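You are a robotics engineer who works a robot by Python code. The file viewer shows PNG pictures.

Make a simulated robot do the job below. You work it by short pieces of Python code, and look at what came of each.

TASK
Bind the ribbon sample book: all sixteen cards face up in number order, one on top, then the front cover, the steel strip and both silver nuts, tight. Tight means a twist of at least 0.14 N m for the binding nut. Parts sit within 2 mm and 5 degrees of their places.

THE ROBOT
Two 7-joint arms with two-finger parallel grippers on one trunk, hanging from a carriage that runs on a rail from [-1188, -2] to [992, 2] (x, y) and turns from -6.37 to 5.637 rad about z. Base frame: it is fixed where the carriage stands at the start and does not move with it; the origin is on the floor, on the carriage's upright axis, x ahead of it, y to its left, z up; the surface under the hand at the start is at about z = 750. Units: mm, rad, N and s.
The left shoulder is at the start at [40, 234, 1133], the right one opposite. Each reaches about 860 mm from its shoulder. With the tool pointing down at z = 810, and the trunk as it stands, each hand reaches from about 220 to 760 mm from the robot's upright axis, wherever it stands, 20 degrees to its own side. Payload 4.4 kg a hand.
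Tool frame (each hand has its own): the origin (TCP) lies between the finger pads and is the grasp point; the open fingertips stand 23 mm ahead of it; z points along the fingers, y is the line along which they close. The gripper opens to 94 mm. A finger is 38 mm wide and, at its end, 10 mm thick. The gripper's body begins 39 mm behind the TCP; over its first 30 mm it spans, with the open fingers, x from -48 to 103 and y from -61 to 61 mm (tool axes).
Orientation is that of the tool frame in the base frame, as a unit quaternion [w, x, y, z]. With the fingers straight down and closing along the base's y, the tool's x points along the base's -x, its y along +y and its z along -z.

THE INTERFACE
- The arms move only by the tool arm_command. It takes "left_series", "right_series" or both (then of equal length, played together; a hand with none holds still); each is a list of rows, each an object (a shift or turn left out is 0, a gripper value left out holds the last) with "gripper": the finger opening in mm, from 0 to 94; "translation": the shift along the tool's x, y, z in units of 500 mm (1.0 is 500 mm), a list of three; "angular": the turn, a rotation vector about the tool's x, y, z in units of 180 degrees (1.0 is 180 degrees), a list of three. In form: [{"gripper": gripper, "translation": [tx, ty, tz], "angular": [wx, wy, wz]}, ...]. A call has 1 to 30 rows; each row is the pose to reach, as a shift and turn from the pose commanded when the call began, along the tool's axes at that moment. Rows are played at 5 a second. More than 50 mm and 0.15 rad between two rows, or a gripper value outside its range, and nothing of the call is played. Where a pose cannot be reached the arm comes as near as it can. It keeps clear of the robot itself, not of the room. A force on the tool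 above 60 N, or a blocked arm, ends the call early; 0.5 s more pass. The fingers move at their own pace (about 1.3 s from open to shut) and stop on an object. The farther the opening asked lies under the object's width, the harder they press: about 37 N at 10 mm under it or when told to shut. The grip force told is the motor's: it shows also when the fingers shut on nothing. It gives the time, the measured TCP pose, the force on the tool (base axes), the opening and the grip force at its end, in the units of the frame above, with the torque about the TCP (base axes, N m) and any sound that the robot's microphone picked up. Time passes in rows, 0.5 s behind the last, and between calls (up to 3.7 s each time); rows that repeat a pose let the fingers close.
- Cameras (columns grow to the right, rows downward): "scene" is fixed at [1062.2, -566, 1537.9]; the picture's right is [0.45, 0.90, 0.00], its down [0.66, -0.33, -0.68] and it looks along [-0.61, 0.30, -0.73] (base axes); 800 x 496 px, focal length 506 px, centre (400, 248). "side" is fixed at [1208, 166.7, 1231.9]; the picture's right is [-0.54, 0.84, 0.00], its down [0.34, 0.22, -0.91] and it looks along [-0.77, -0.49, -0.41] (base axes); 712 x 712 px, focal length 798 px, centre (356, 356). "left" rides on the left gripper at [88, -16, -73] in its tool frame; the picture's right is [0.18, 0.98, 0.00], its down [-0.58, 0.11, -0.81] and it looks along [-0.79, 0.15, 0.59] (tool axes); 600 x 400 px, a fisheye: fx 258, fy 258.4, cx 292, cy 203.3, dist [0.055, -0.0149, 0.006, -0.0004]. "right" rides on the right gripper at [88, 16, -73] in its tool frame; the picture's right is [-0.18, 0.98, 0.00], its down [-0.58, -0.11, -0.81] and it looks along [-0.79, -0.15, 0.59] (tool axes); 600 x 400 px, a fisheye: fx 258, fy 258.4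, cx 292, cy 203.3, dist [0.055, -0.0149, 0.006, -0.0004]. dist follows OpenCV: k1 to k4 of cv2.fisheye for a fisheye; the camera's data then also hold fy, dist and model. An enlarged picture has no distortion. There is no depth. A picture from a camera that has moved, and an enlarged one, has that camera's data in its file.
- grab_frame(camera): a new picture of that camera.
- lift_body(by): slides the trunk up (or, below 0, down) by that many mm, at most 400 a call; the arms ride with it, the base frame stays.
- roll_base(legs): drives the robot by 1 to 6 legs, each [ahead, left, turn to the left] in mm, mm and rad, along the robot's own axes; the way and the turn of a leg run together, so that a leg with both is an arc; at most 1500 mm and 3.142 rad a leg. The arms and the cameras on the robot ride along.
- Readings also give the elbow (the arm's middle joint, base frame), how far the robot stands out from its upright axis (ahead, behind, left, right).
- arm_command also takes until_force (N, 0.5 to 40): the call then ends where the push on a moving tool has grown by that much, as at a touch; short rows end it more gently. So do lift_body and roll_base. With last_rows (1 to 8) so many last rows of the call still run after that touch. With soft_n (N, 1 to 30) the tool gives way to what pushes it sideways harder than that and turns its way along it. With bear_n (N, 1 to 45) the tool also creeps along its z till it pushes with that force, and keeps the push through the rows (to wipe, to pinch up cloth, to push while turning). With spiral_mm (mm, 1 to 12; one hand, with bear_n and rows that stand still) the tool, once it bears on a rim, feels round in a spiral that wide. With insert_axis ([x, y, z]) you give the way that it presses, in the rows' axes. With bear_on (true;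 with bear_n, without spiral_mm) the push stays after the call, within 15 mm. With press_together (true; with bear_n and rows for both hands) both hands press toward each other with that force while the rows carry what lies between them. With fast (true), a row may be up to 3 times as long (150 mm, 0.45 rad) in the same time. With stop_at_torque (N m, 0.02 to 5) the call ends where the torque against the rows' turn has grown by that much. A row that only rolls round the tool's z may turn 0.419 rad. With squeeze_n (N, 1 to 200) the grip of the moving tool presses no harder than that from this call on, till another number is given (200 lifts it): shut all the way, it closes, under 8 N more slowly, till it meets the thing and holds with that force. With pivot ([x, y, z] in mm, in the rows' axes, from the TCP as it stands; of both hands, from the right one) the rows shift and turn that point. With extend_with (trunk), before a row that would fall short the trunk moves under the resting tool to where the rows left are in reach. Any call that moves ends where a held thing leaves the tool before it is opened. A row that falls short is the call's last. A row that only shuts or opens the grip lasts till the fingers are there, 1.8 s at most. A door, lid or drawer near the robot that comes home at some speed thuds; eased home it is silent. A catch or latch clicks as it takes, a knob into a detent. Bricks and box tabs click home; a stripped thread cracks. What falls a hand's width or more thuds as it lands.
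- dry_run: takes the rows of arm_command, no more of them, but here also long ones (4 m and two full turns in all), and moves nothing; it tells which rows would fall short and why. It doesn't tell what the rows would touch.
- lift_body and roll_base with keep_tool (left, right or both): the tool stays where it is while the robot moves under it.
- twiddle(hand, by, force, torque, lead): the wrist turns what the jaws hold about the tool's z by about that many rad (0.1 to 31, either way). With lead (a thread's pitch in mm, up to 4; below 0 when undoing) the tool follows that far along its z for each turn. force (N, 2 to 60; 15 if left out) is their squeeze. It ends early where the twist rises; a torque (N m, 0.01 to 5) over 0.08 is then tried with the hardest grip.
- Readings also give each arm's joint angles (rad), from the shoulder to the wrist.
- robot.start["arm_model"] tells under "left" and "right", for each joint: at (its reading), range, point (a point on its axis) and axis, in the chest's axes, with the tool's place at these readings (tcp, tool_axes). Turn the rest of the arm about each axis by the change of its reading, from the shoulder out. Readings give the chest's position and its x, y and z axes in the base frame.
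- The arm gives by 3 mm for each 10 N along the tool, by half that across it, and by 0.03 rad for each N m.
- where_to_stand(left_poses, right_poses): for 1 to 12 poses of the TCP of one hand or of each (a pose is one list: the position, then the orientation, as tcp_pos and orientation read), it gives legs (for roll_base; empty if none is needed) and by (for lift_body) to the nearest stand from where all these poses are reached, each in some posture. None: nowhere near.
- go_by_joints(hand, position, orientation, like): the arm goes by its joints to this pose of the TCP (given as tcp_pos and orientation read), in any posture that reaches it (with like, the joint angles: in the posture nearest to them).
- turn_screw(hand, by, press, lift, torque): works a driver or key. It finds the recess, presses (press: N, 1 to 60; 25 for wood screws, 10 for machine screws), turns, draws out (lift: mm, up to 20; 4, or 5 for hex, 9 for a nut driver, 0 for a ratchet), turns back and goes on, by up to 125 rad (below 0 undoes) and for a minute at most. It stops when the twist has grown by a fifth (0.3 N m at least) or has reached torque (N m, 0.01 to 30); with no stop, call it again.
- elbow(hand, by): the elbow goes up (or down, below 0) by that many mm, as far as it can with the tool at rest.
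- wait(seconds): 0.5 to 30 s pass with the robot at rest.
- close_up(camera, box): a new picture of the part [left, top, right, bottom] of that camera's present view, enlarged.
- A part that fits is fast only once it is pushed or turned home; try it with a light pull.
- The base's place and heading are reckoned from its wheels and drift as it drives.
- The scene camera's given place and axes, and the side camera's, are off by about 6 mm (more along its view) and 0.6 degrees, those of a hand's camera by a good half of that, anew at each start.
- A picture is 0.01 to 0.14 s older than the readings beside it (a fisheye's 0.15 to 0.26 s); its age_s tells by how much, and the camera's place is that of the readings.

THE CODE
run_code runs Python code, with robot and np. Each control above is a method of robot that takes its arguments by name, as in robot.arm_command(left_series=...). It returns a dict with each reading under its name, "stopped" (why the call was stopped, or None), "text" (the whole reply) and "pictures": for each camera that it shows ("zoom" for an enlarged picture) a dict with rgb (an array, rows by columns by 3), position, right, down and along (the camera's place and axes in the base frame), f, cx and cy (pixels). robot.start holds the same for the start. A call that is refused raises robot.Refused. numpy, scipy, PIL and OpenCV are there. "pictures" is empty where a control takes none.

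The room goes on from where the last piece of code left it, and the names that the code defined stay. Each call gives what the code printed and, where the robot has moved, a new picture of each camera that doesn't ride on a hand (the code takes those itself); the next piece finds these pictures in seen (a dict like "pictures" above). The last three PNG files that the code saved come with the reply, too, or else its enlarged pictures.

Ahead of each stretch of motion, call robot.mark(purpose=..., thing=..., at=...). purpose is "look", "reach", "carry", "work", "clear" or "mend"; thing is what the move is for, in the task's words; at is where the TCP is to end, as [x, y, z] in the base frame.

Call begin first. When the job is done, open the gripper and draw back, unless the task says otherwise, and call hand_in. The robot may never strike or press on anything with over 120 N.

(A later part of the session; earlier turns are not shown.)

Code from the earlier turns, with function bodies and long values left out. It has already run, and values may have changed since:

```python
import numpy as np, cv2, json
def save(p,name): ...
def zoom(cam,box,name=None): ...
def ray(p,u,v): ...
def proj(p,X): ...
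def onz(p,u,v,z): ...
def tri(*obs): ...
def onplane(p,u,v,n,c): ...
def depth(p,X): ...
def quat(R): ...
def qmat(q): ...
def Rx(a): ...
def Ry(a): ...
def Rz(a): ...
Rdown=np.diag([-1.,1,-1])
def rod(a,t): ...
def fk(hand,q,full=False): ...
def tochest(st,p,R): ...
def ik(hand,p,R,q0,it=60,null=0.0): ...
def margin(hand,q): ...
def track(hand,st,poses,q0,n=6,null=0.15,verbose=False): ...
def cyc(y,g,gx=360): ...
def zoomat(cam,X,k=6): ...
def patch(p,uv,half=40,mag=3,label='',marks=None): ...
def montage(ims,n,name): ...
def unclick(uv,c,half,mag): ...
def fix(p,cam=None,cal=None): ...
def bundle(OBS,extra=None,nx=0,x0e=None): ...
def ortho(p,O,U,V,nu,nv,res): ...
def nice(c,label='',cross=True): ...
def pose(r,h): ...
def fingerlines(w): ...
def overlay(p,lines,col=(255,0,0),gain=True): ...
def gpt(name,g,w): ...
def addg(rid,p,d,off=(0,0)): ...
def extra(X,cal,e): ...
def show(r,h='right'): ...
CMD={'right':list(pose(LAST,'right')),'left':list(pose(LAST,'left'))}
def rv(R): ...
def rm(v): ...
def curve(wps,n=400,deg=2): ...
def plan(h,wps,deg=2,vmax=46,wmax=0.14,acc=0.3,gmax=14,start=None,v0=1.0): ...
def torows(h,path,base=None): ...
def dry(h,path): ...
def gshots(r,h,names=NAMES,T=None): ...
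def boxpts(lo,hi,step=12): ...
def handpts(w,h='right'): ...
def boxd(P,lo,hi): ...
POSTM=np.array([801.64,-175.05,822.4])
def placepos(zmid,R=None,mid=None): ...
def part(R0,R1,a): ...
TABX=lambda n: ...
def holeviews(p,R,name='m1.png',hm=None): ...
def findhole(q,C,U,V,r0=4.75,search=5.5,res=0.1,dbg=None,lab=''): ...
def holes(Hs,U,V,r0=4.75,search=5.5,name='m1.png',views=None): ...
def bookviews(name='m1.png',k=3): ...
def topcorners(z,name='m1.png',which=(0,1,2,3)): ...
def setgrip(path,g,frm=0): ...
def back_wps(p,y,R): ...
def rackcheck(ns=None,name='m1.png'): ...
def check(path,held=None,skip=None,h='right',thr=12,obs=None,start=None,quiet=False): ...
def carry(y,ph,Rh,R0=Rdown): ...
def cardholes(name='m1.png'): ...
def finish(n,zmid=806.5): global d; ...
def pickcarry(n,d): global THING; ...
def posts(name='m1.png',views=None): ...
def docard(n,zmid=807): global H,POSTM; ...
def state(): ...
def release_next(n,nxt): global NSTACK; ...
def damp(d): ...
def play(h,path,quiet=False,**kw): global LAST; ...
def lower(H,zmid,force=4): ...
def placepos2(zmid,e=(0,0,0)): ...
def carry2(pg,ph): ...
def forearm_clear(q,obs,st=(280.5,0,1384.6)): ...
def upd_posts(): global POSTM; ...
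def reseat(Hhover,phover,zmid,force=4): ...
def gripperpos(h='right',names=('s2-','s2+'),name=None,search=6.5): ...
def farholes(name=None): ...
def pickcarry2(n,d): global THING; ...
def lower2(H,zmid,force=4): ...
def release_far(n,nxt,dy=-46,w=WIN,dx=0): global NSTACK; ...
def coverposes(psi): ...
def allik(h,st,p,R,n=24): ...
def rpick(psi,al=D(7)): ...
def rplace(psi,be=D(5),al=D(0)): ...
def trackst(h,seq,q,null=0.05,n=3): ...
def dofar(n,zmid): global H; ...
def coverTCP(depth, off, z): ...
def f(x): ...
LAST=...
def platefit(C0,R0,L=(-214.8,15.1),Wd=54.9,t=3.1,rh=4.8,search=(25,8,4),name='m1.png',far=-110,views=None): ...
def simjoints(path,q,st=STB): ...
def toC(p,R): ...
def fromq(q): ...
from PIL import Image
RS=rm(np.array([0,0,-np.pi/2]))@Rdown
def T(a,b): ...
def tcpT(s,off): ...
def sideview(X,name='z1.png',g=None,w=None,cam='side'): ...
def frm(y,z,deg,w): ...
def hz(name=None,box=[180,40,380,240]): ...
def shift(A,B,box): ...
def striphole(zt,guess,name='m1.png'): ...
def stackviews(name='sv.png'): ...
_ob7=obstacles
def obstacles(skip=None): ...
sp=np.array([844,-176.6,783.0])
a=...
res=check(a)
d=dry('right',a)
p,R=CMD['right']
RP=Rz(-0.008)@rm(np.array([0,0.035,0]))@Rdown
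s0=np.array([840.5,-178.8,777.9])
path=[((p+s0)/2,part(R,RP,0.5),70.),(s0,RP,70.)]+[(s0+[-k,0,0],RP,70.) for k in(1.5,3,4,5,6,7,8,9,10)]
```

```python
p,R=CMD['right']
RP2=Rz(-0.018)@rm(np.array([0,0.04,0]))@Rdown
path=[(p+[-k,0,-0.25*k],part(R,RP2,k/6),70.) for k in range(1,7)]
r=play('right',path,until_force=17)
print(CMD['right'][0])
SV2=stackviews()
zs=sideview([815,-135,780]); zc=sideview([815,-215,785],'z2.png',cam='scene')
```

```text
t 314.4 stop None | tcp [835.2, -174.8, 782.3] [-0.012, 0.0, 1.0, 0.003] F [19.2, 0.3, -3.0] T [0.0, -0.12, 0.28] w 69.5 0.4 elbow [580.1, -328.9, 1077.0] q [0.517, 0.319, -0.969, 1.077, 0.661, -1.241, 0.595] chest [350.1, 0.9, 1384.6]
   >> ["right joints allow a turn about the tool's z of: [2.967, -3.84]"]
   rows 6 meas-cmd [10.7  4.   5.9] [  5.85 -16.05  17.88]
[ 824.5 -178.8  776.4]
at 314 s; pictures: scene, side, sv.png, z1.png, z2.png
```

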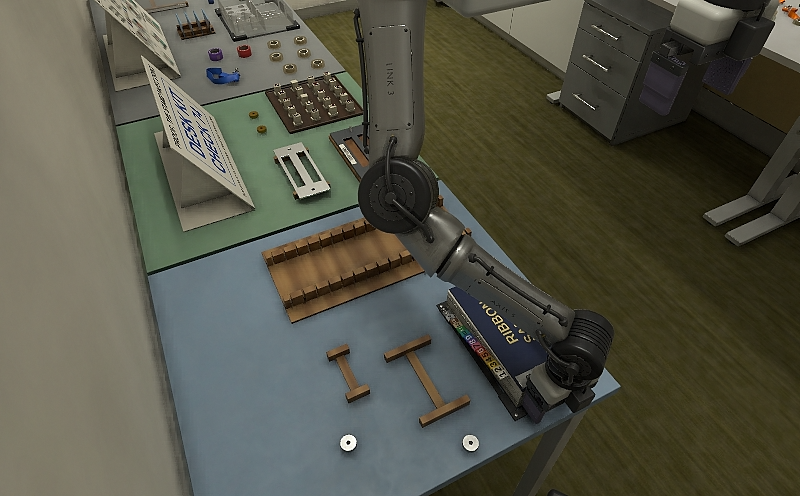

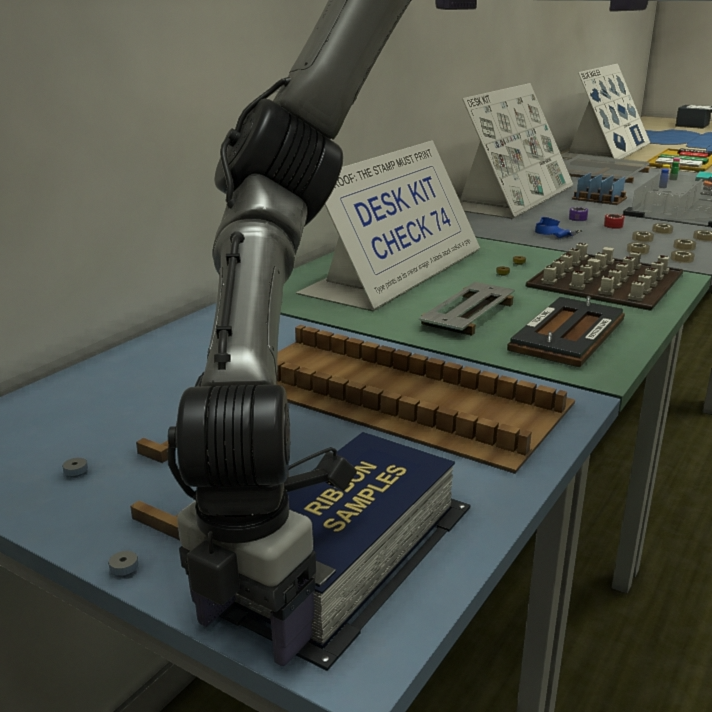

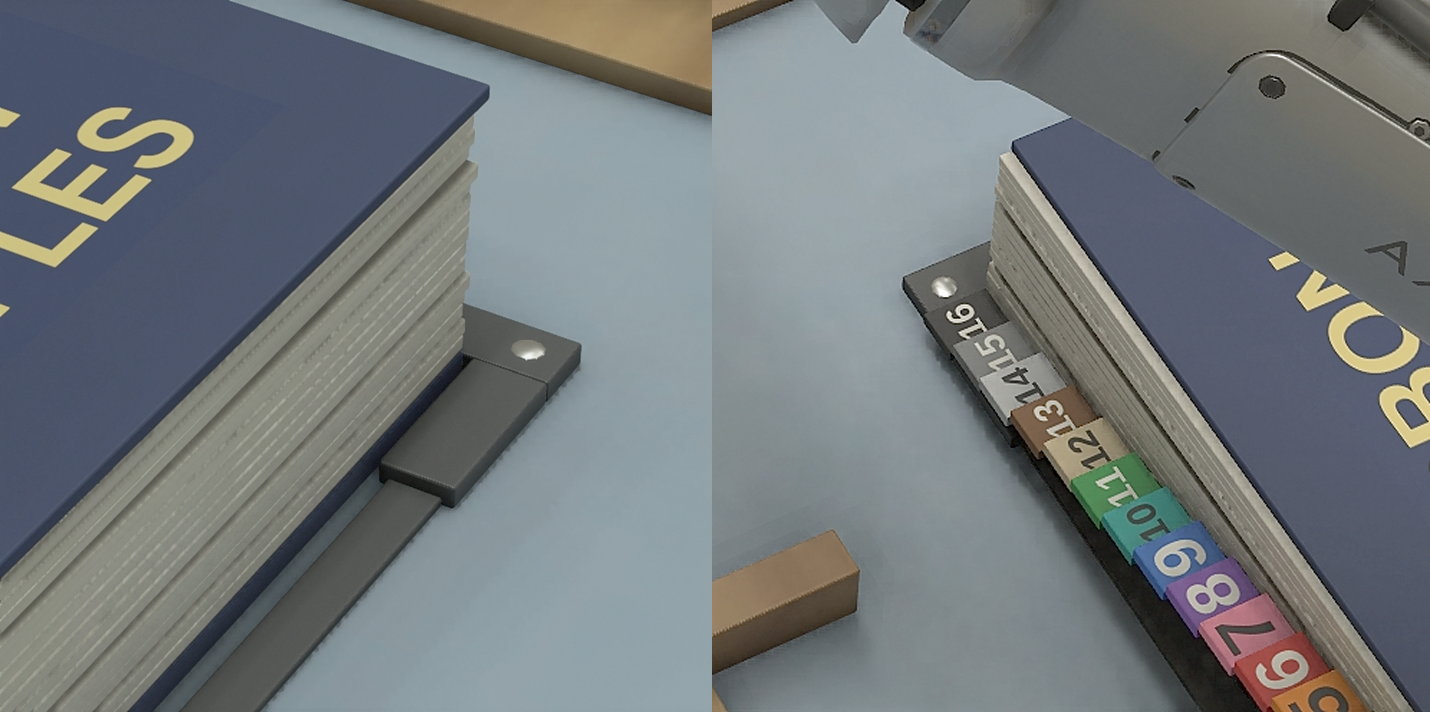

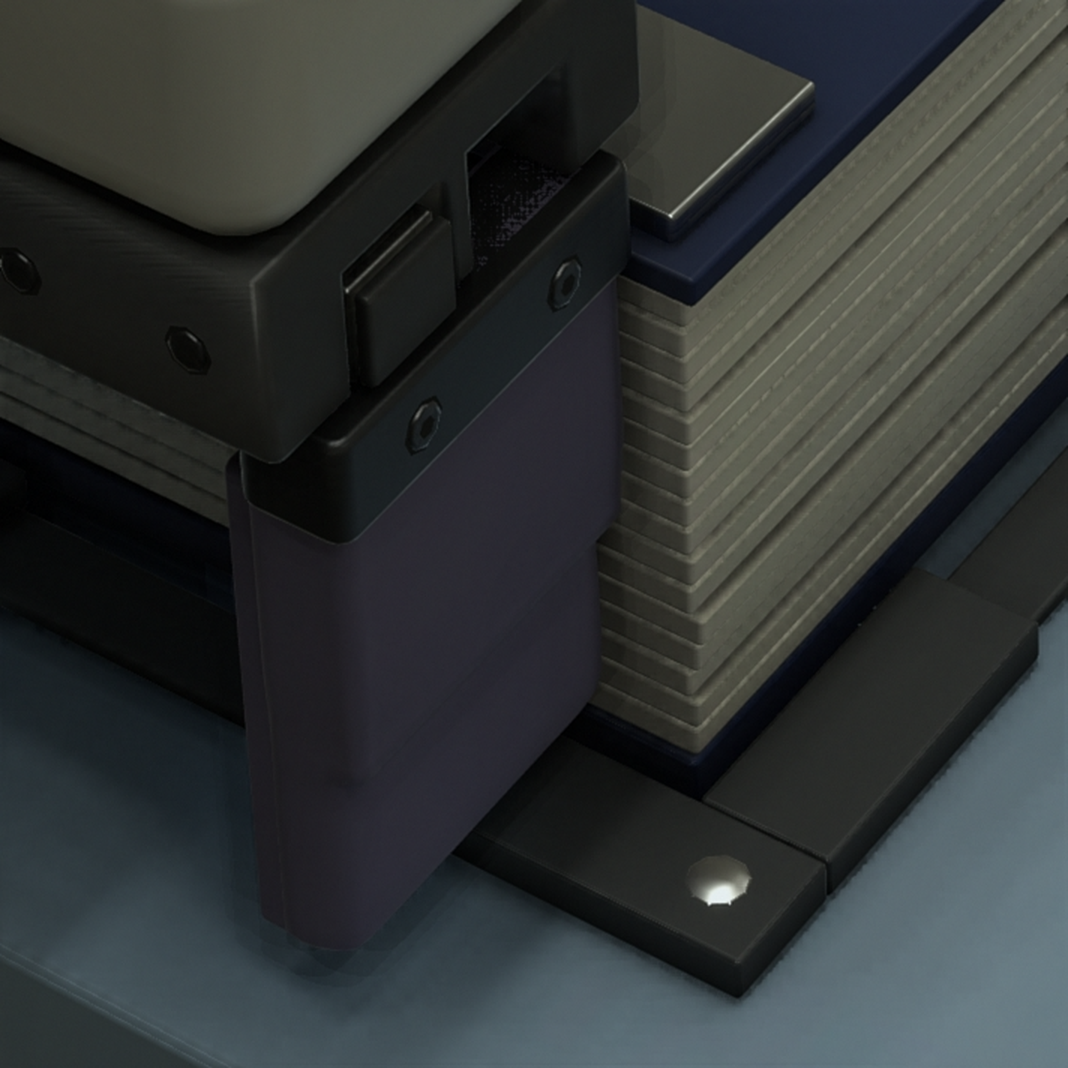

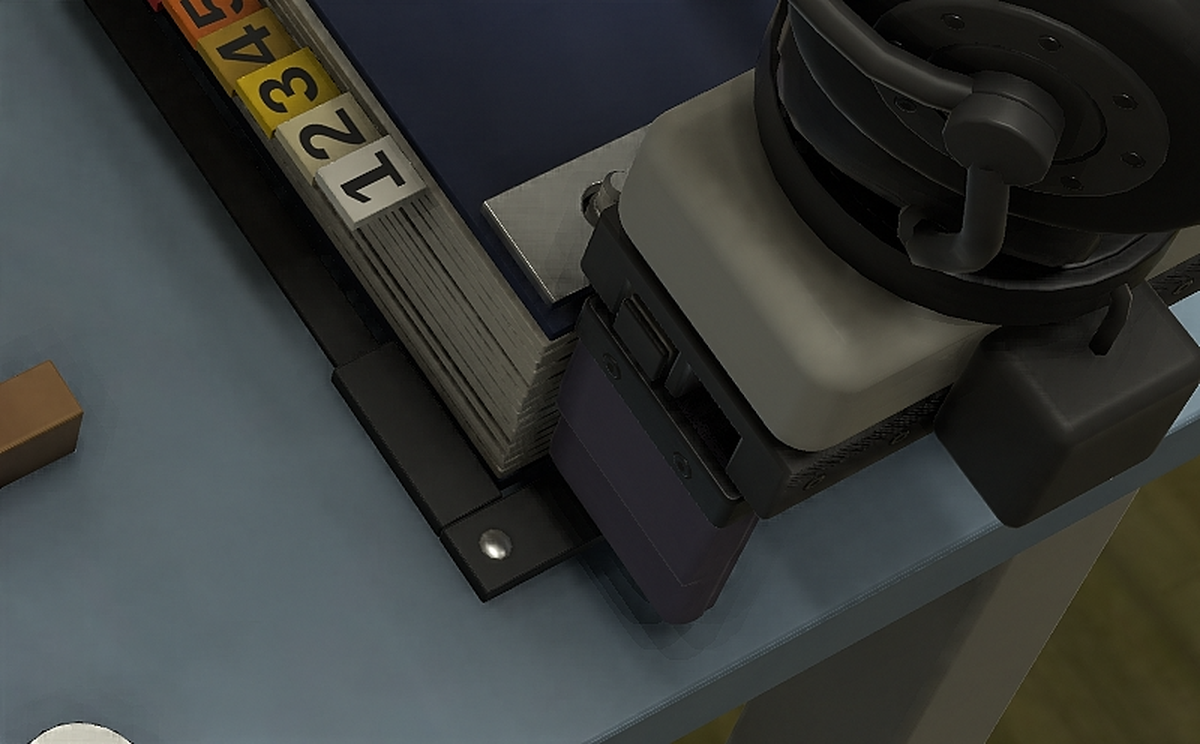

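```python
def farcorners(name='m1.png'):
    q=fix(zoomat('side',np.array([600,-120,782.]),6))
    # image of the plane x=585.5 (far end face), y across, z up
    im=ortho(q,[585.3,-120,782],[0,1,0],[0,0,-1],301,701,0.1)
    im=np.clip(255*(np.asarray(im,float)/255.)**0.6,0,255).astype(np.uint8); im=np.ascontiguousarray(im)
    for y in range(-130,-109,2):
        u=int(150+(y+120)*10); cv2.line(im,(u,0),(u,700),(255,0,0) if y==-120 else (255,255,0),1) if y in(-124,-120,-116) else cv2.line(im,(u,0),(u,10),(255,255,0),1)
    return im
Image.fromarray(farcorners()).save('m2.png')
topcorners(808.9,'m1.png',which=(0,1))
```

```text
at 314 s; pictures: m2.png, m1.png
```

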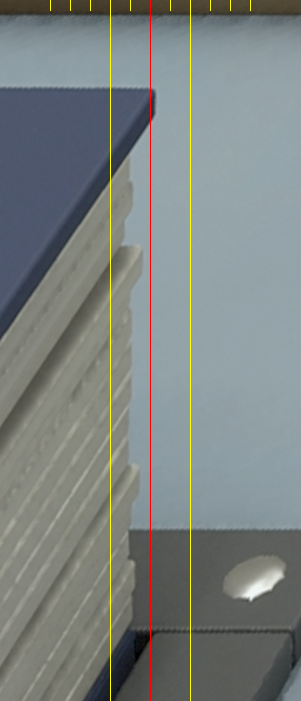

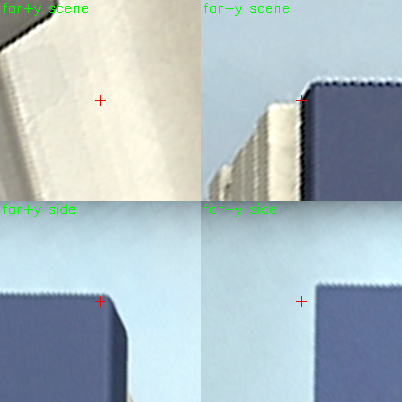

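```python
p,R=CMD['right']
RP3=Rz(-0.004)@rm(np.array([0,0.0,0]))@Rdown
path=[(p+np.array([0.5,-0.5,-3.0])*k/4,part(R,RP3,k/4),70.) for k in range(1,5)]
r=play('right',path,until_force=12)
print(CMD['right'][0])
Image.fromarray(farcorners()).save('m2.png')
topcorners(808.9,'m1.png',which=(0,1))
zs=sideview([815,-135,780])
```

```text
t 315.4 stop None | tcp [835.5, -174.8, 781.9] [0.001, -0.001, 1.0, 0.002] F [18.1, 0.8, 3.9] T [0.11, 0.4, 0.06] w 69.5 0.4 elbow [575.0, -332.0, 1074.4] q [0.508, 0.326, -0.97, 1.093, 0.642, -1.22, 0.609] chest [350.0, 0.8, 1384.7]
   >> ["right joints allow a turn about the tool's z of: [2.967, -4.014]"]
   rows 4 meas-cmd [10.5  4.5  8.5] [ 4.   -2.01  6.  ]
[ 825.  -179.3  773.4]
at 315 s; pictures: scene, side, m2.png, m1.png, z1.png
```

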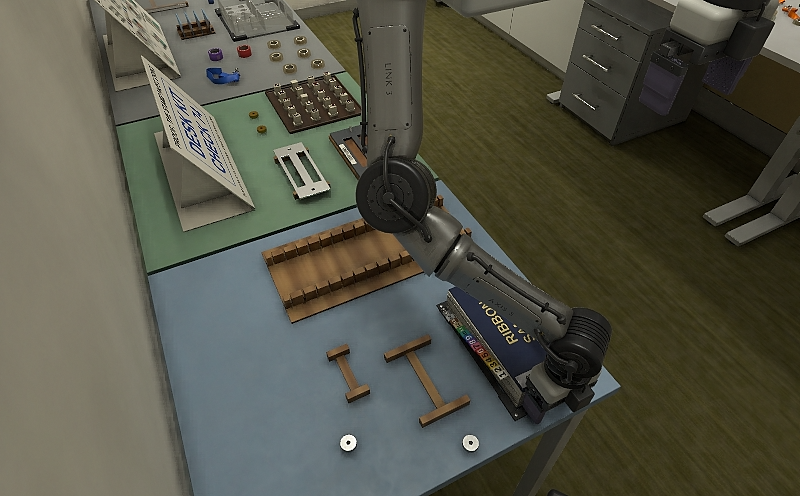

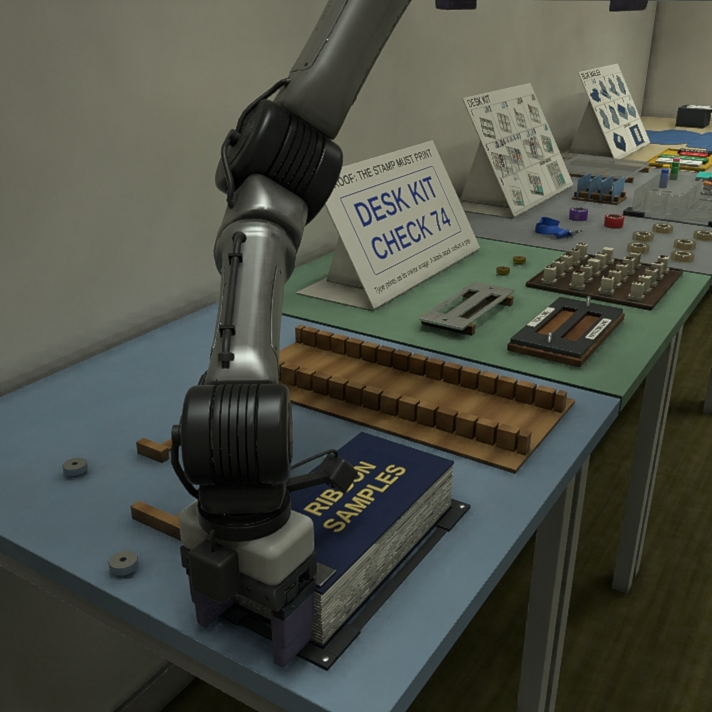

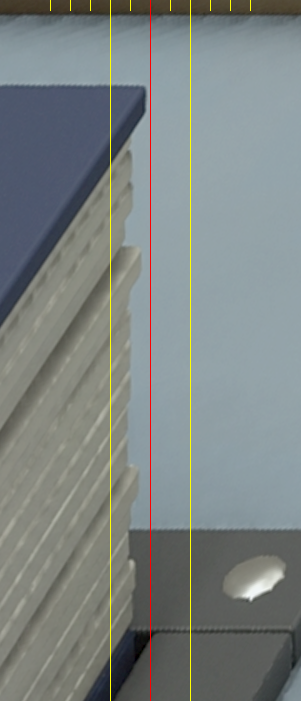

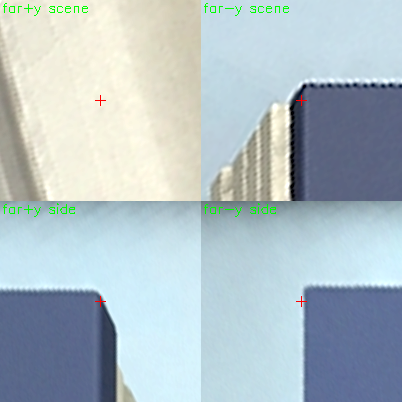

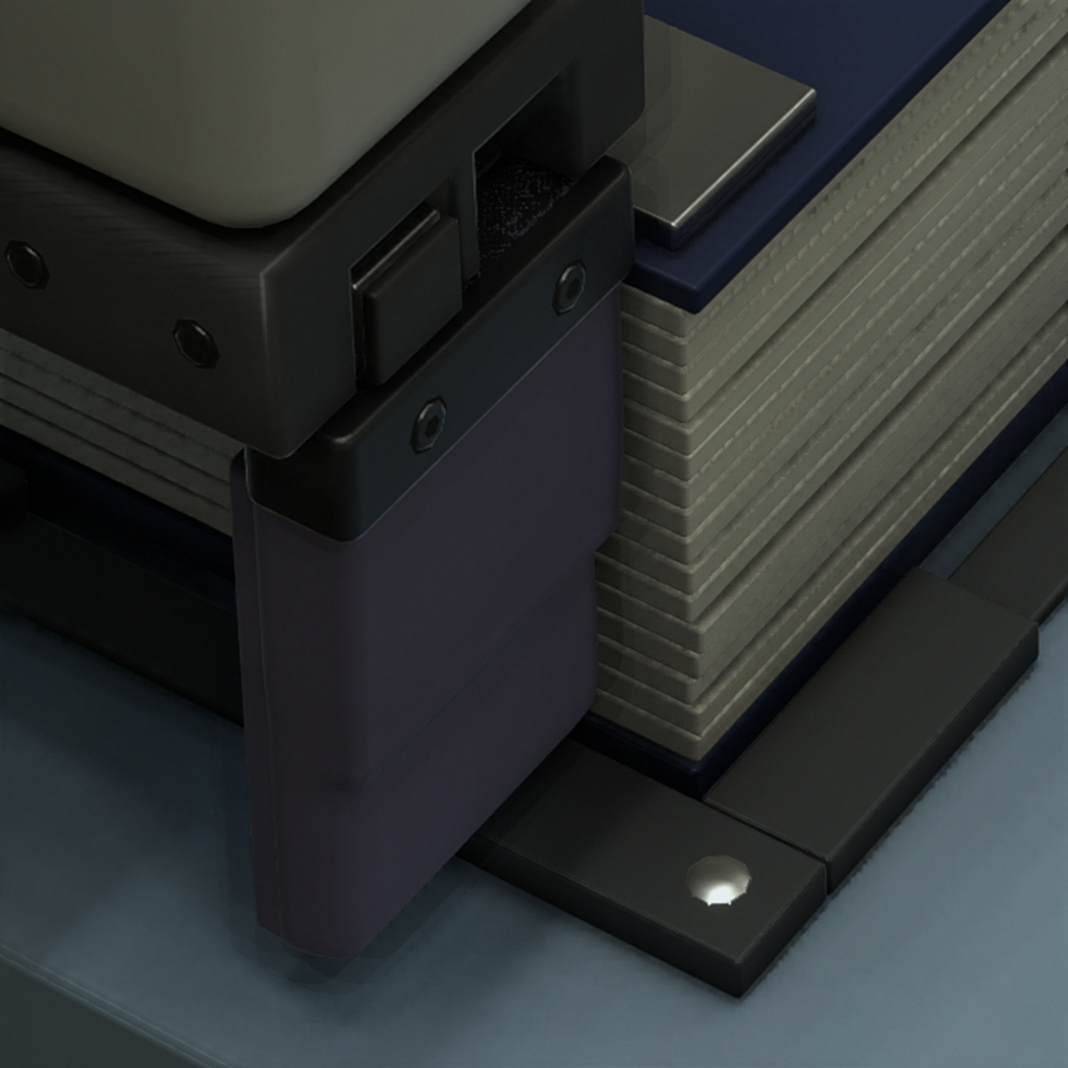

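```python
NUT={}
ims=[]
for k,c in (('nut1',(746.8,-501.2)),('nut2',(832.4,-331.1))):
    X=np.array([c[0],c[1],762.4])
    NUT[k]=holes([X],[0,1,0],[1,0,0],r0=3.2,search=3,name=k+'.png')[0]
    q=zoomat('side',X,6); uv=proj(fix(q),X)[0]; u,v=int(uv[0]),int(uv[1])
    im=np.clip(255*(q['rgb'][max(v-110,0):v+130,max(u-120,0):u+120]/255.)**0.6,0,255).astype(np.uint8); ims.append(cv2.resize(im,(600,600),interpolation=cv2.INTER_CUBIC))
    qs=zoomat('scene',X,6); uv,r_,e=findhole(qs,X,[0,1,0],[1,0,0],12.3,2.0); print(' rim',onz(fix(qs),*uv,NUT[k][2]),r_,e)
Image.fromarray(np.hstack(ims)).save('z1.png')
```

```text
hole [ 746.87 -501.18  762.5 ] gap 0.07 [3.3  0.02 3.28 0.03]
 rim [ 746.86 -501.18  762.5 ] 12.486494328904508 0.024813230395919563
  hole [ 832.31 -331.1   762.45] gap 0.08 [3.31 0.02 3.31 0.02]
 rim [ 832.29 -331.1   762.45] 12.464102845542683 0.02682443430897834
at 315 s; pictures: nut1.png, nut2.png, z1.png
```

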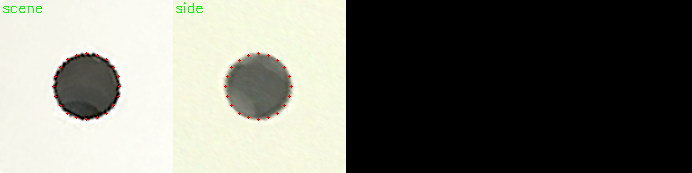

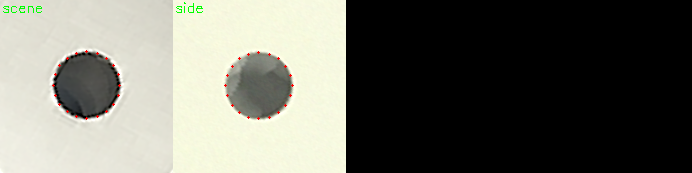

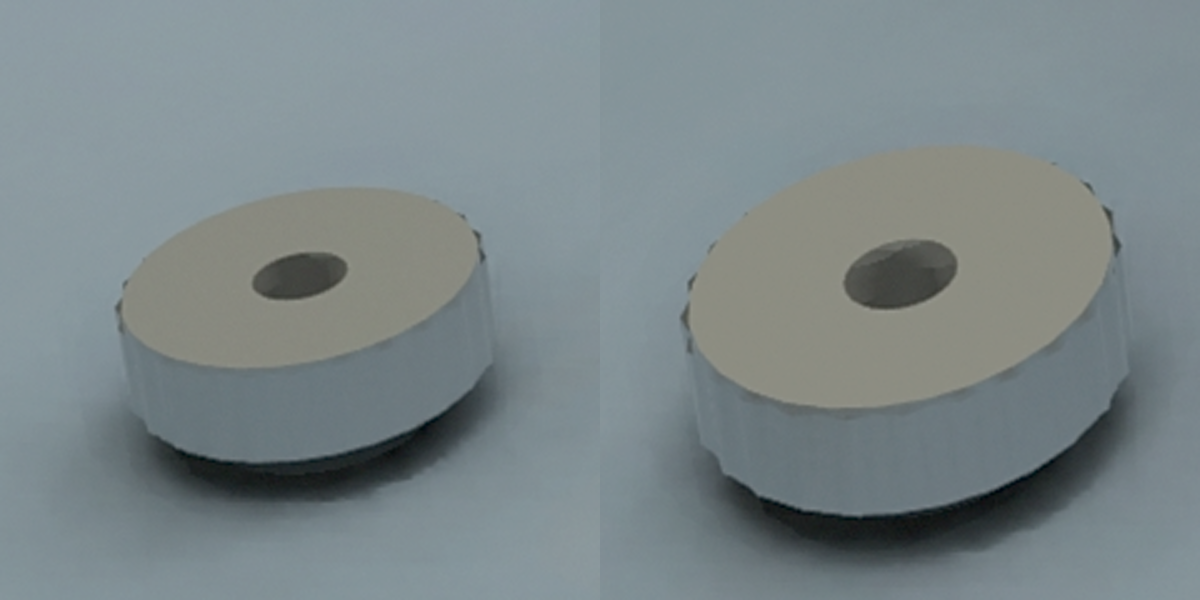

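```python
RN=Rz(np.pi/2)@Rdown
p,R=CMD['right']
back=[(np.array([828.5,-178.9,775.6]),R,70.),(np.array([832.5,-178.5,778.2]),R,70.),(np.array([837.,-178.2,781.]),R,70.)]
st=back[-1]
hovn=np.r_[NUT['nut2'][:2],794.0]
a=plan('right',[(np.array([849,-180,792.]),Rdown,70.,0.5),(np.array([851,-240,826.]),Rdown,55.),(np.array([840,-318,826.]),Rz(1.0)@Rdown,42.),(hovn+[0,0,18],RN,38.,0.6),(hovn,RN,38.,0.3)],start=st)
res=check(a,start=st); d=dry('right',back+a); print(d)
print([(np.round(x[0]).tolist(),round(x[2])) for x in a])
```

```text
rows 17 reach 607..632 {('fing', 'table'): (8.8, 0), ('fing', 'stack'): (1.5, 5), ('fing', 'strip'): (6.8, 0), ('fing', 'jig'): (5.5, 0), ('body', 'post1'): (5.0, 0), ('body', 'post2'): (5.2, 0), ('body', 'strip'): (9.8, 0), ('fing', 'nut2'): (9.3, 16)}
every row is in reach
[([842.0, -181.0, 786.0], 70), ([848.0, -195.0, 800.0], 66), ([850.0, -223.0, 816.0], 59), ([849.0, -245.0, 822.0], 55), ([848.0, -260.0, 825.0], 52), ([846.0, -272.0, 826.0], 50), ([845.0, -283.0, 826.0], 48), ([843.0, -293.0, 826.0], 46), ([842.0, -302.0, 825.0], 45), ([840.0, -310.0, 824.0], 43), ([839.0, -317.0, 823.0], 42), ([837.0, -322.0, 821.0], 41), ([836.0, -325.0, 818.0], 40), ([835.0, -327.0, 815.0], 39), ([833.0, -329.0, 810.0], 39), ([833.0, -331.0, 802.0], 38), ([832.0, -331.0, 794.0], 38)]
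at 315 s; pictures: scene, side
```

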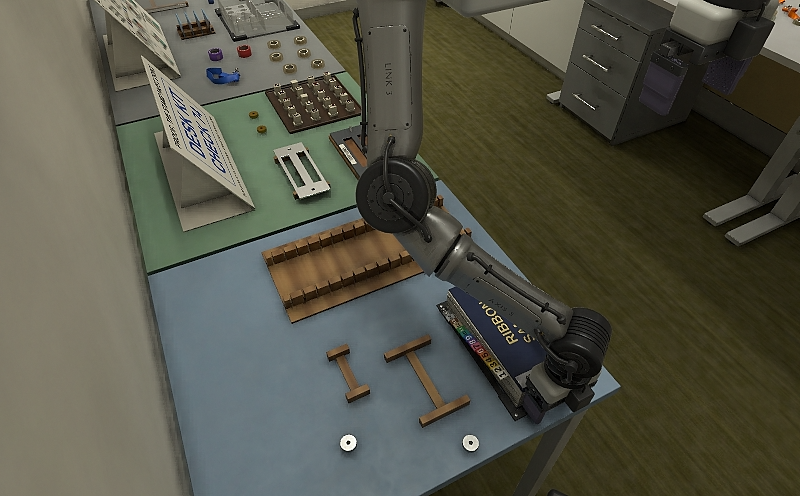

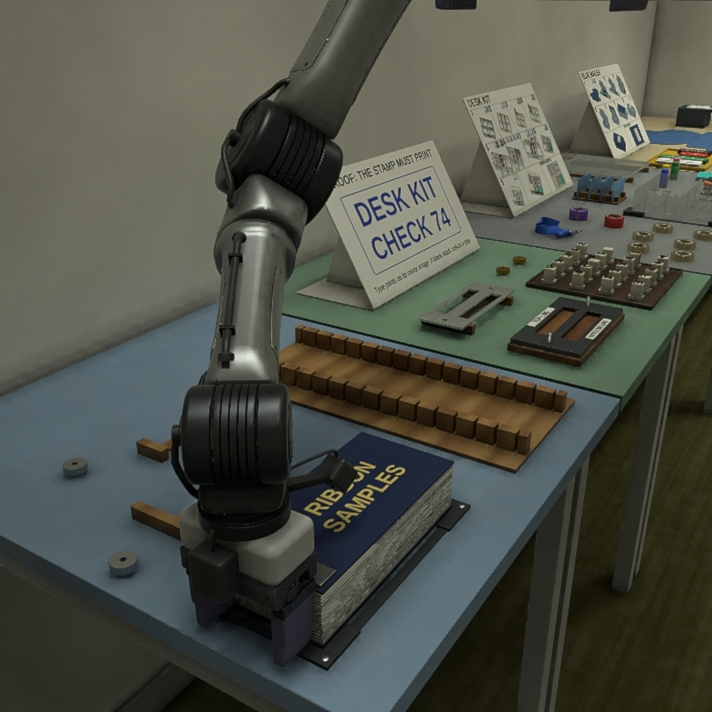

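```python
a=plan('right',[(np.array([853,-179,792.]),Rdown,70.,0.5),(np.array([862,-255,826.]),Rdown,52.),(np.array([846,-322,826.]),Rz(1.0)@Rdown,42.),(hovn+[0,0,18],RN,38.,0.6),(hovn,RN,38.,0.3)],start=st)
res=check(a[1:],start=a[0]); d=dry('right',back+a); print(d)
from scipy.optimize import least_squares
def handfit(scr,name='m1.png',search=6.0,guess=None):
    """scr: {cam:[(sx,y),...]} rail screws at tool (sx*26.57,y,-48.39); returns true TCP (orientation from the readings)"""
    p,R=pose(LAST,'right'); p=p+np.array([-0.8,-1.3,0]) if guess is None else guess; obs=[]; dbg=[]
    for cam,L in scr.items():
        P=[np.array([sx*26.57,y,-48.39]) for sx,y in L]; q=zoomat(cam,p+R@np.mean(P,0))
        for t in P:
            uv,r_,e=findhole(q,p+R@t,R[:,1],R[:,2],2.25,search,dbg=dbg,lab=cam); obs.append((fix(q),uv,t))
    def f(x): 
        return np.concatenate([(proj(q,x+R@t)[0]-uv)*np.linalg.norm(x-q['position'])/q['f'] for q,uv,t in obs])
    s=least_squares(f,p,loss='cauchy',f_scale=0.2)
    if name: montage(dbg,4,name)
    print('  true tcp',s.x,'true-cmd',s.x-CMD['right'][0],'true-read',s.x-pose(LAST,'right')[0],'res mm',np.round(s.fun,2)); return s.x
if 'every row is in reach' in d and all(v[0]>7 for v in res.values()):
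    robot.mark(purpose='clear',thing='cards',at=[850.,-180.,792.])
    r=play('right',back+a[:2],quiet=True) if False else None
    robot.mark(purpose='reach',thing='silver nut',at=[float(x) for x in np.r_[NUT['nut2'][:2],775.3]])
    r=play('right',back+a)
    SCR={'scene':[(1,-39.24),(1,-21.38),(1,39.24)],'side':[(-1,-39.24),(-1,-21.38)]}
    print(RN)
    tp=handfit(SCR,search=3.5)
    zs=sideview(np.r_[hovn[:2],800]); zc=sideview(np.r_[hovn[:2],810],'z2.png',cam='scene')
```

```text
rows 16 reach 612..631 {('fing', 'stack'): (10.3, 0), ('fing', 'nut2'): (9.3, 15)}
every row is in reach
t 320.2 stop None | tcp [832.9, -328.3, 794.0] [-0.001, 0.708, -0.706, 0.0] F [0.3, -0.3, -0.3] T [0.0, 0.01, 0.0] w 39.5 0.2 elbow [575.7, -436.0, 1131.3] q [0.614, 0.635, -1.175, 1.127, 0.967, -1.061, -1.087] chest [347.7, 0.4, 1383.7]
   >> ["right joints allow a turn about the tool's z of: [5.061, -1.92]"]
   rows 20 meas-cmd [0.59 2.8  0.  ] [ 1.41 -1.41  2.83]
[[-0. -1.  0.]
 [-1.  0.  0.]
 [ 0.  0. -1.]]
  true tcp [ 832.32 -329.02  795.24] true-cmd [0.01 2.08 1.24] true-read [-0.58 -0.72  1.24] res mm [-0.    0.19 -0.04  0.06  0.09  0.21  0.15 -0.06  0.19 -0.18]
at 320 s; pictures: scene, side, m1.png, z1.png, z2.png
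```

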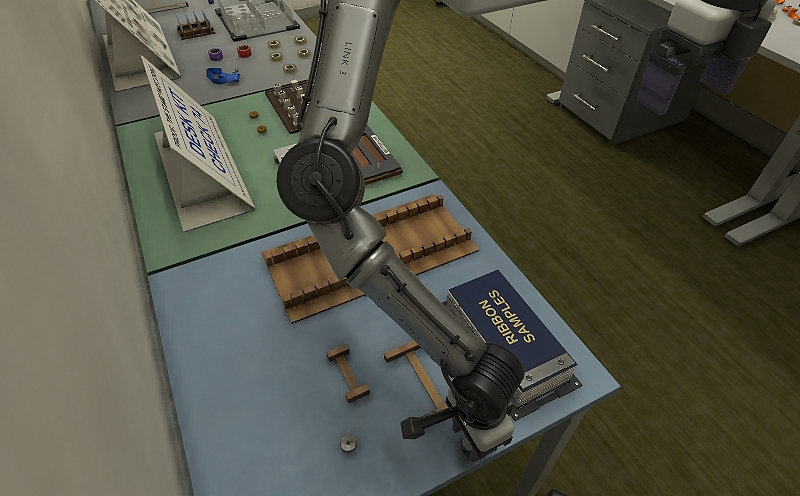

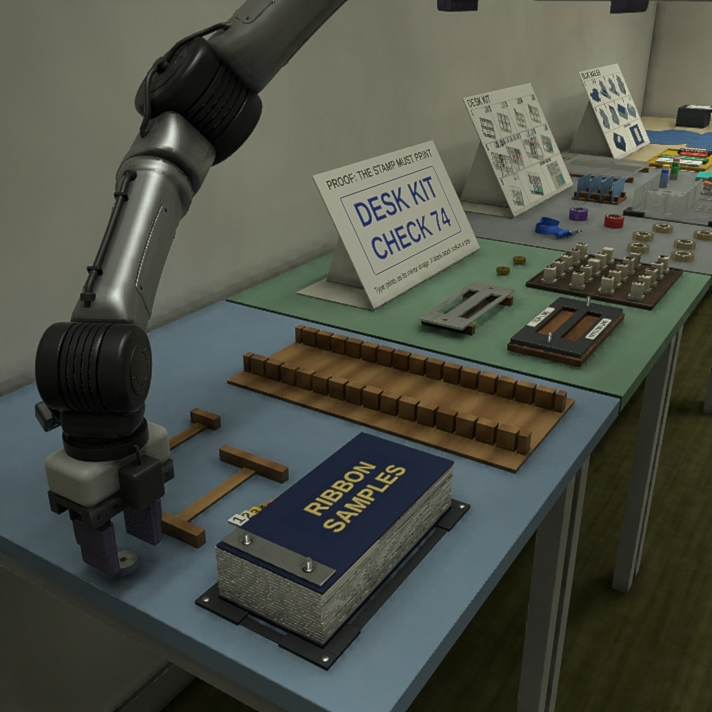

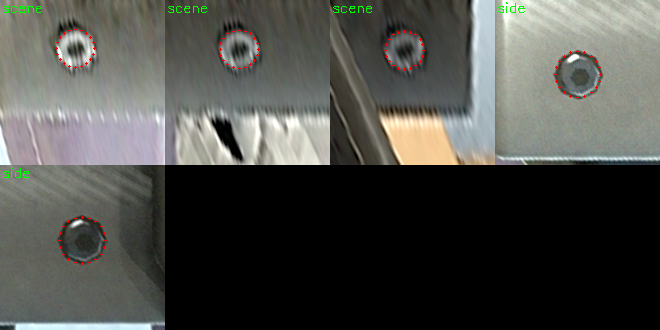

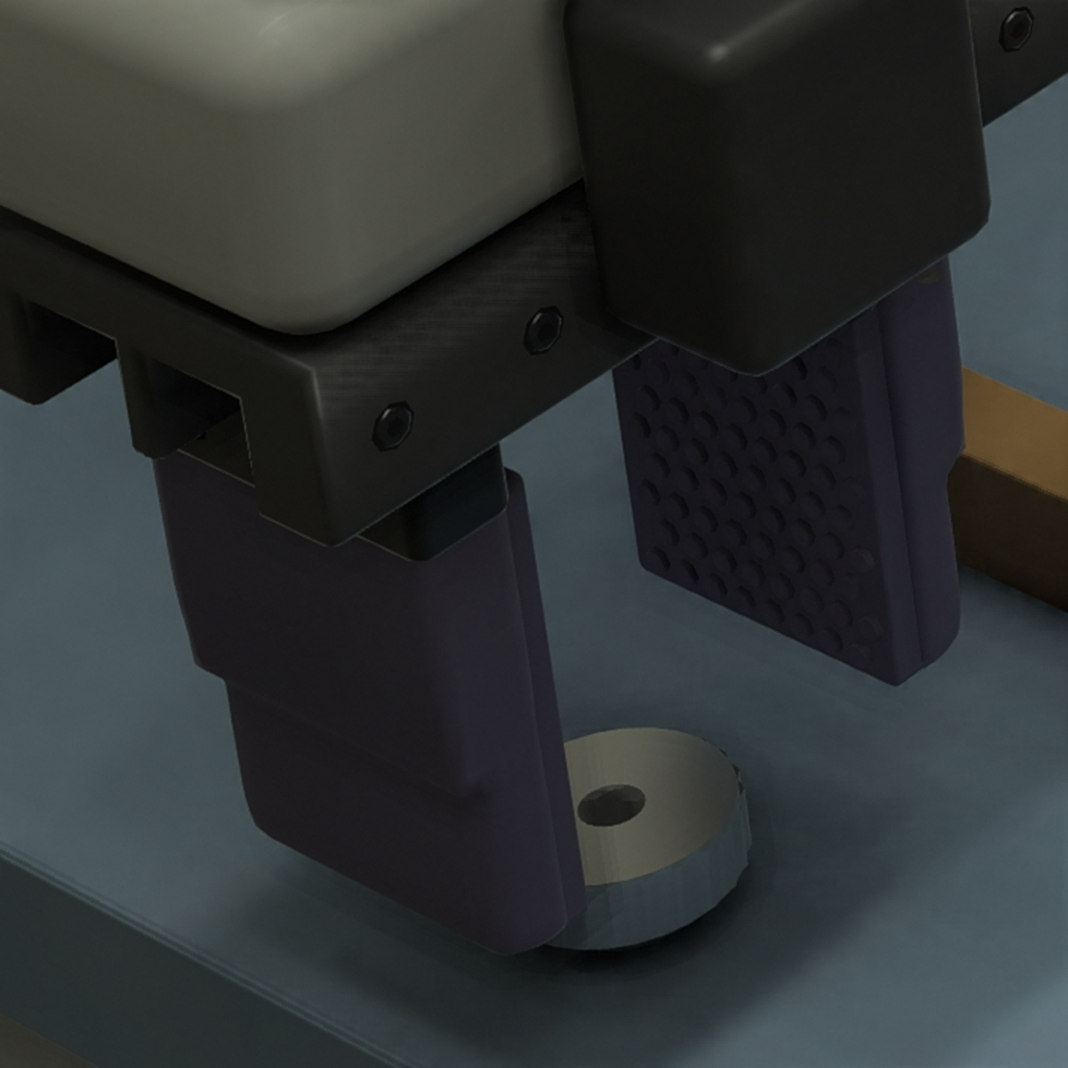

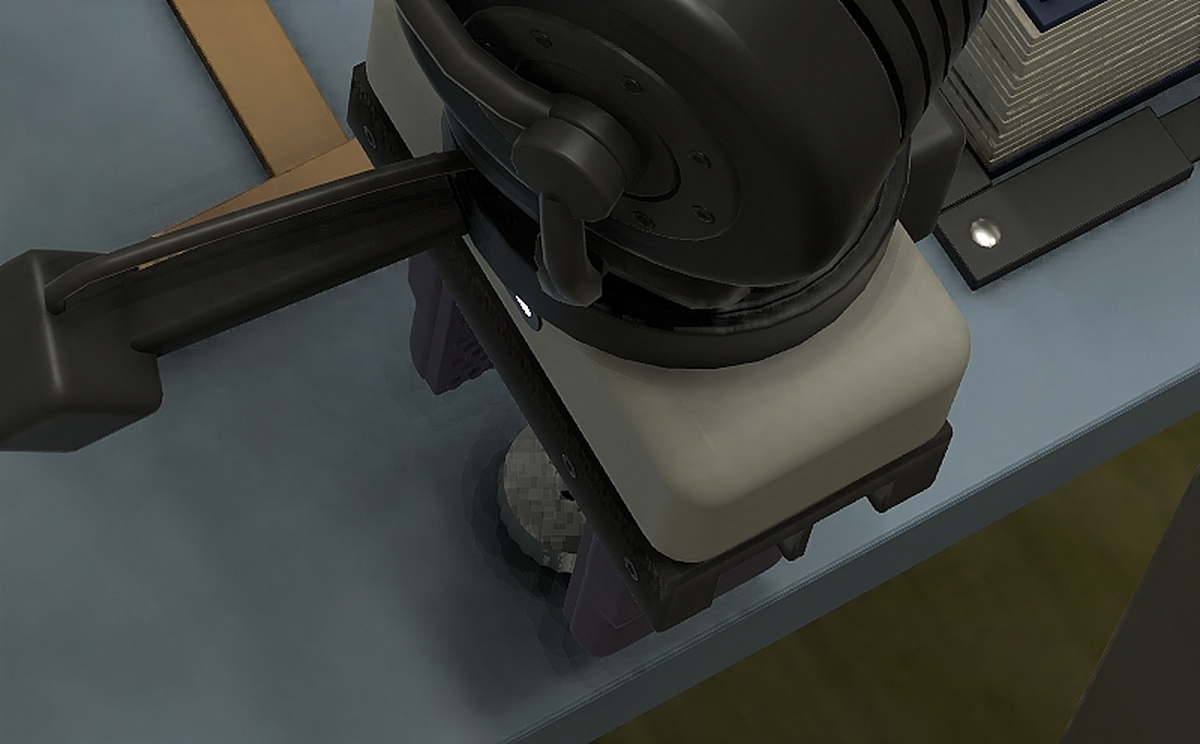

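```python
POSTM=POSTM+[-1.3,0,0]
P=posts(); print(P); POSTM=np.r_[P.mean(0)[:2],822.4]; PP=P.copy()
Image.fromarray(farcorners()).save('m2.png')
p,R=CMD['right']
t=np.array([p[0],p[1]-1.7,774.6])
r=play('right',[(t+[0,0.3,13],R,36.),(t+[0,0,4],R,33.),(t,R,33.)],until_force=3)
tp=handfit(SCR,name=None,search=3.5); print('off',tp-NUT['nut2'])
hz('rh.png',[200,80,380,260]);
```

```text
hole [ 800.62 -207.76  822.39] gap 0.04 [1.95 0.03 2.01 0.03]
  hole [ 800.57 -143.89  822.34] gap 0.05 [1.95 0.04 2.   0.03]
  posts [ 800.6  -175.83  822.36] spacing 63.87 yaw mrad 0.7
[[ 800.62 -207.76  822.39]
 [ 800.57 -143.89  822.34]]
t 321.4 stop None | tcp [831.4, -329.5, 776.3] [-0.001, 0.708, -0.706, -0.001] F [-0.4, 0.1, 0.5] T [-0.02, -0.01, -0.01] w 33.6 0.1 elbow [579.0, -420.7, 1123.2] q [0.606, 0.595, -1.175, 1.04, 0.97, -1.019, -1.129] chest [347.7, 0.4, 1383.7]
   >> ["right joints allow a turn about the tool's z of: [5.236, -1.92]"]
   rows 3 meas-cmd [-0.91  3.3   1.7 ] [ 2.83 -0.    2.83]
  true tcp [ 832.11 -330.71  776.45] true-cmd [-0.2   2.1   1.85] true-read [ 0.71 -1.21  0.15] res mm [ 0.04  0.31 -0.09  0.05  0.07  0.36  0.1  -0.06  0.23 -0.36]
off [-0.2  0.4 14. ]
at 321 s; pictures: scene, side, m1.png, m2.png, rh.png
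```

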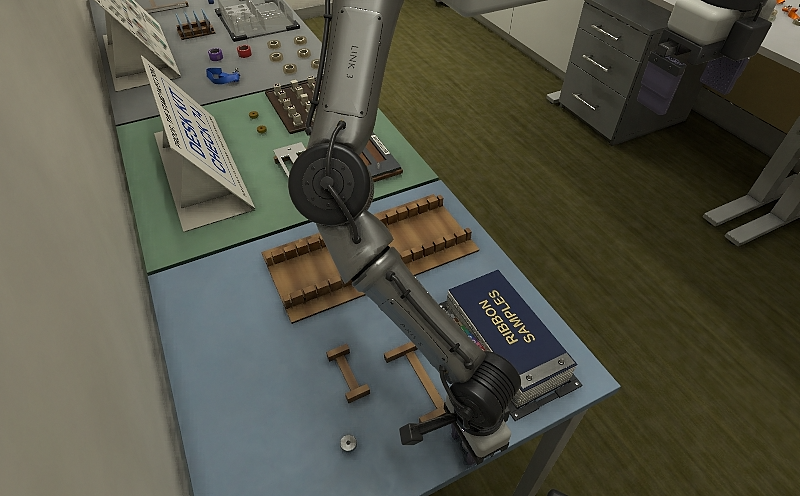

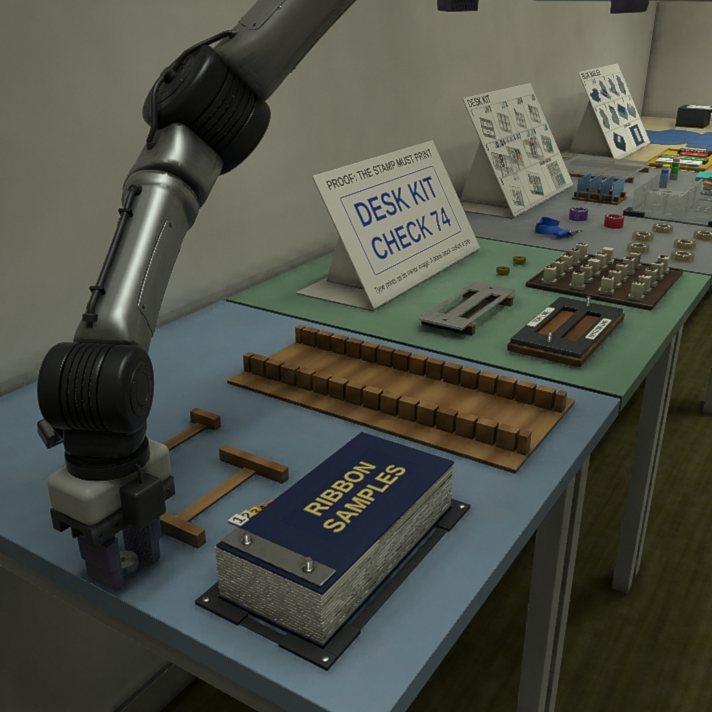

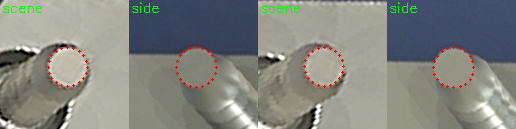

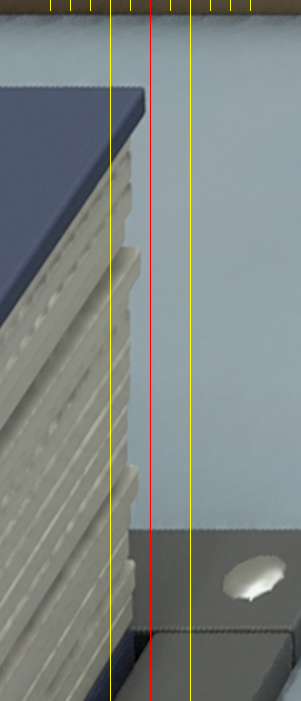

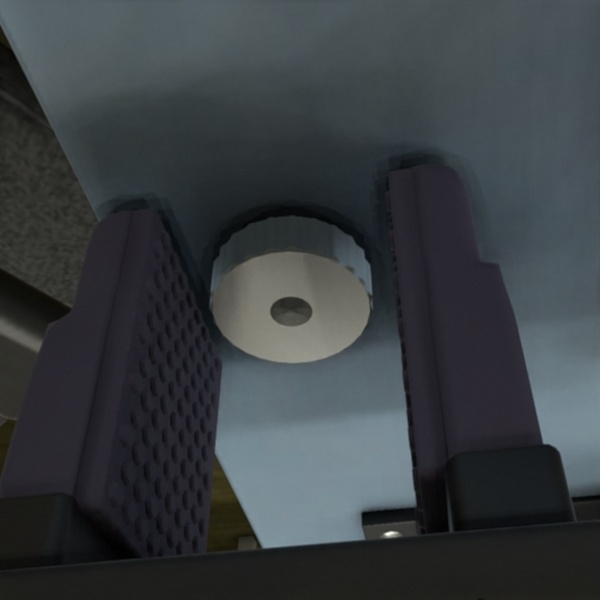

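```python
p,R=CMD['right']
t=p+[0.15,-0.45,-1.4]
r=play('right',[(t,R,29.),(t,R,0.),(t,R,0.),(t,R,0.)],squeeze_n=12)
tp=handfit(SCR,name=None,search=3.5); OFFN=NUT['nut2']-tp; print('nut top - tcp',OFFN)
n0=hz('rh.png',[200,80,380,260]); zs=sideview(np.r_[hovn[:2],775])
```

```text
t 323.5 stop None | tcp [831.6, -329.2, 775.1] [-0.001, 0.708, -0.706, -0.001] F [-0.4, 0.5, 0.5] T [0.05, -0.02, 0.0] w 24.5 10.1 elbow [580.7, -420.7, 1120.9] q [0.606, 0.593, -1.175, 1.035, 0.97, -1.018, -1.131] chest [347.7, 0.4, 1383.7]
   >> ["right joints allow a turn about the tool's z of: [5.236, -1.92]"]
   rows 4 meas-cmd [-0.86  4.05  1.9 ] [ 2.83 -0.    2.83]
  true tcp [ 831.93 -330.6   775.13] true-cmd [-0.54  2.65  1.93] true-read [ 0.33 -1.4   0.03] res mm [ 0.05  0.31 -0.1   0.07  0.06  0.33  0.14 -0.07  0.22 -0.12]
nut top - tcp [  0.39  -0.5  -12.68]
at 324 s; pictures: scene, side, rh.png, z1.png
```

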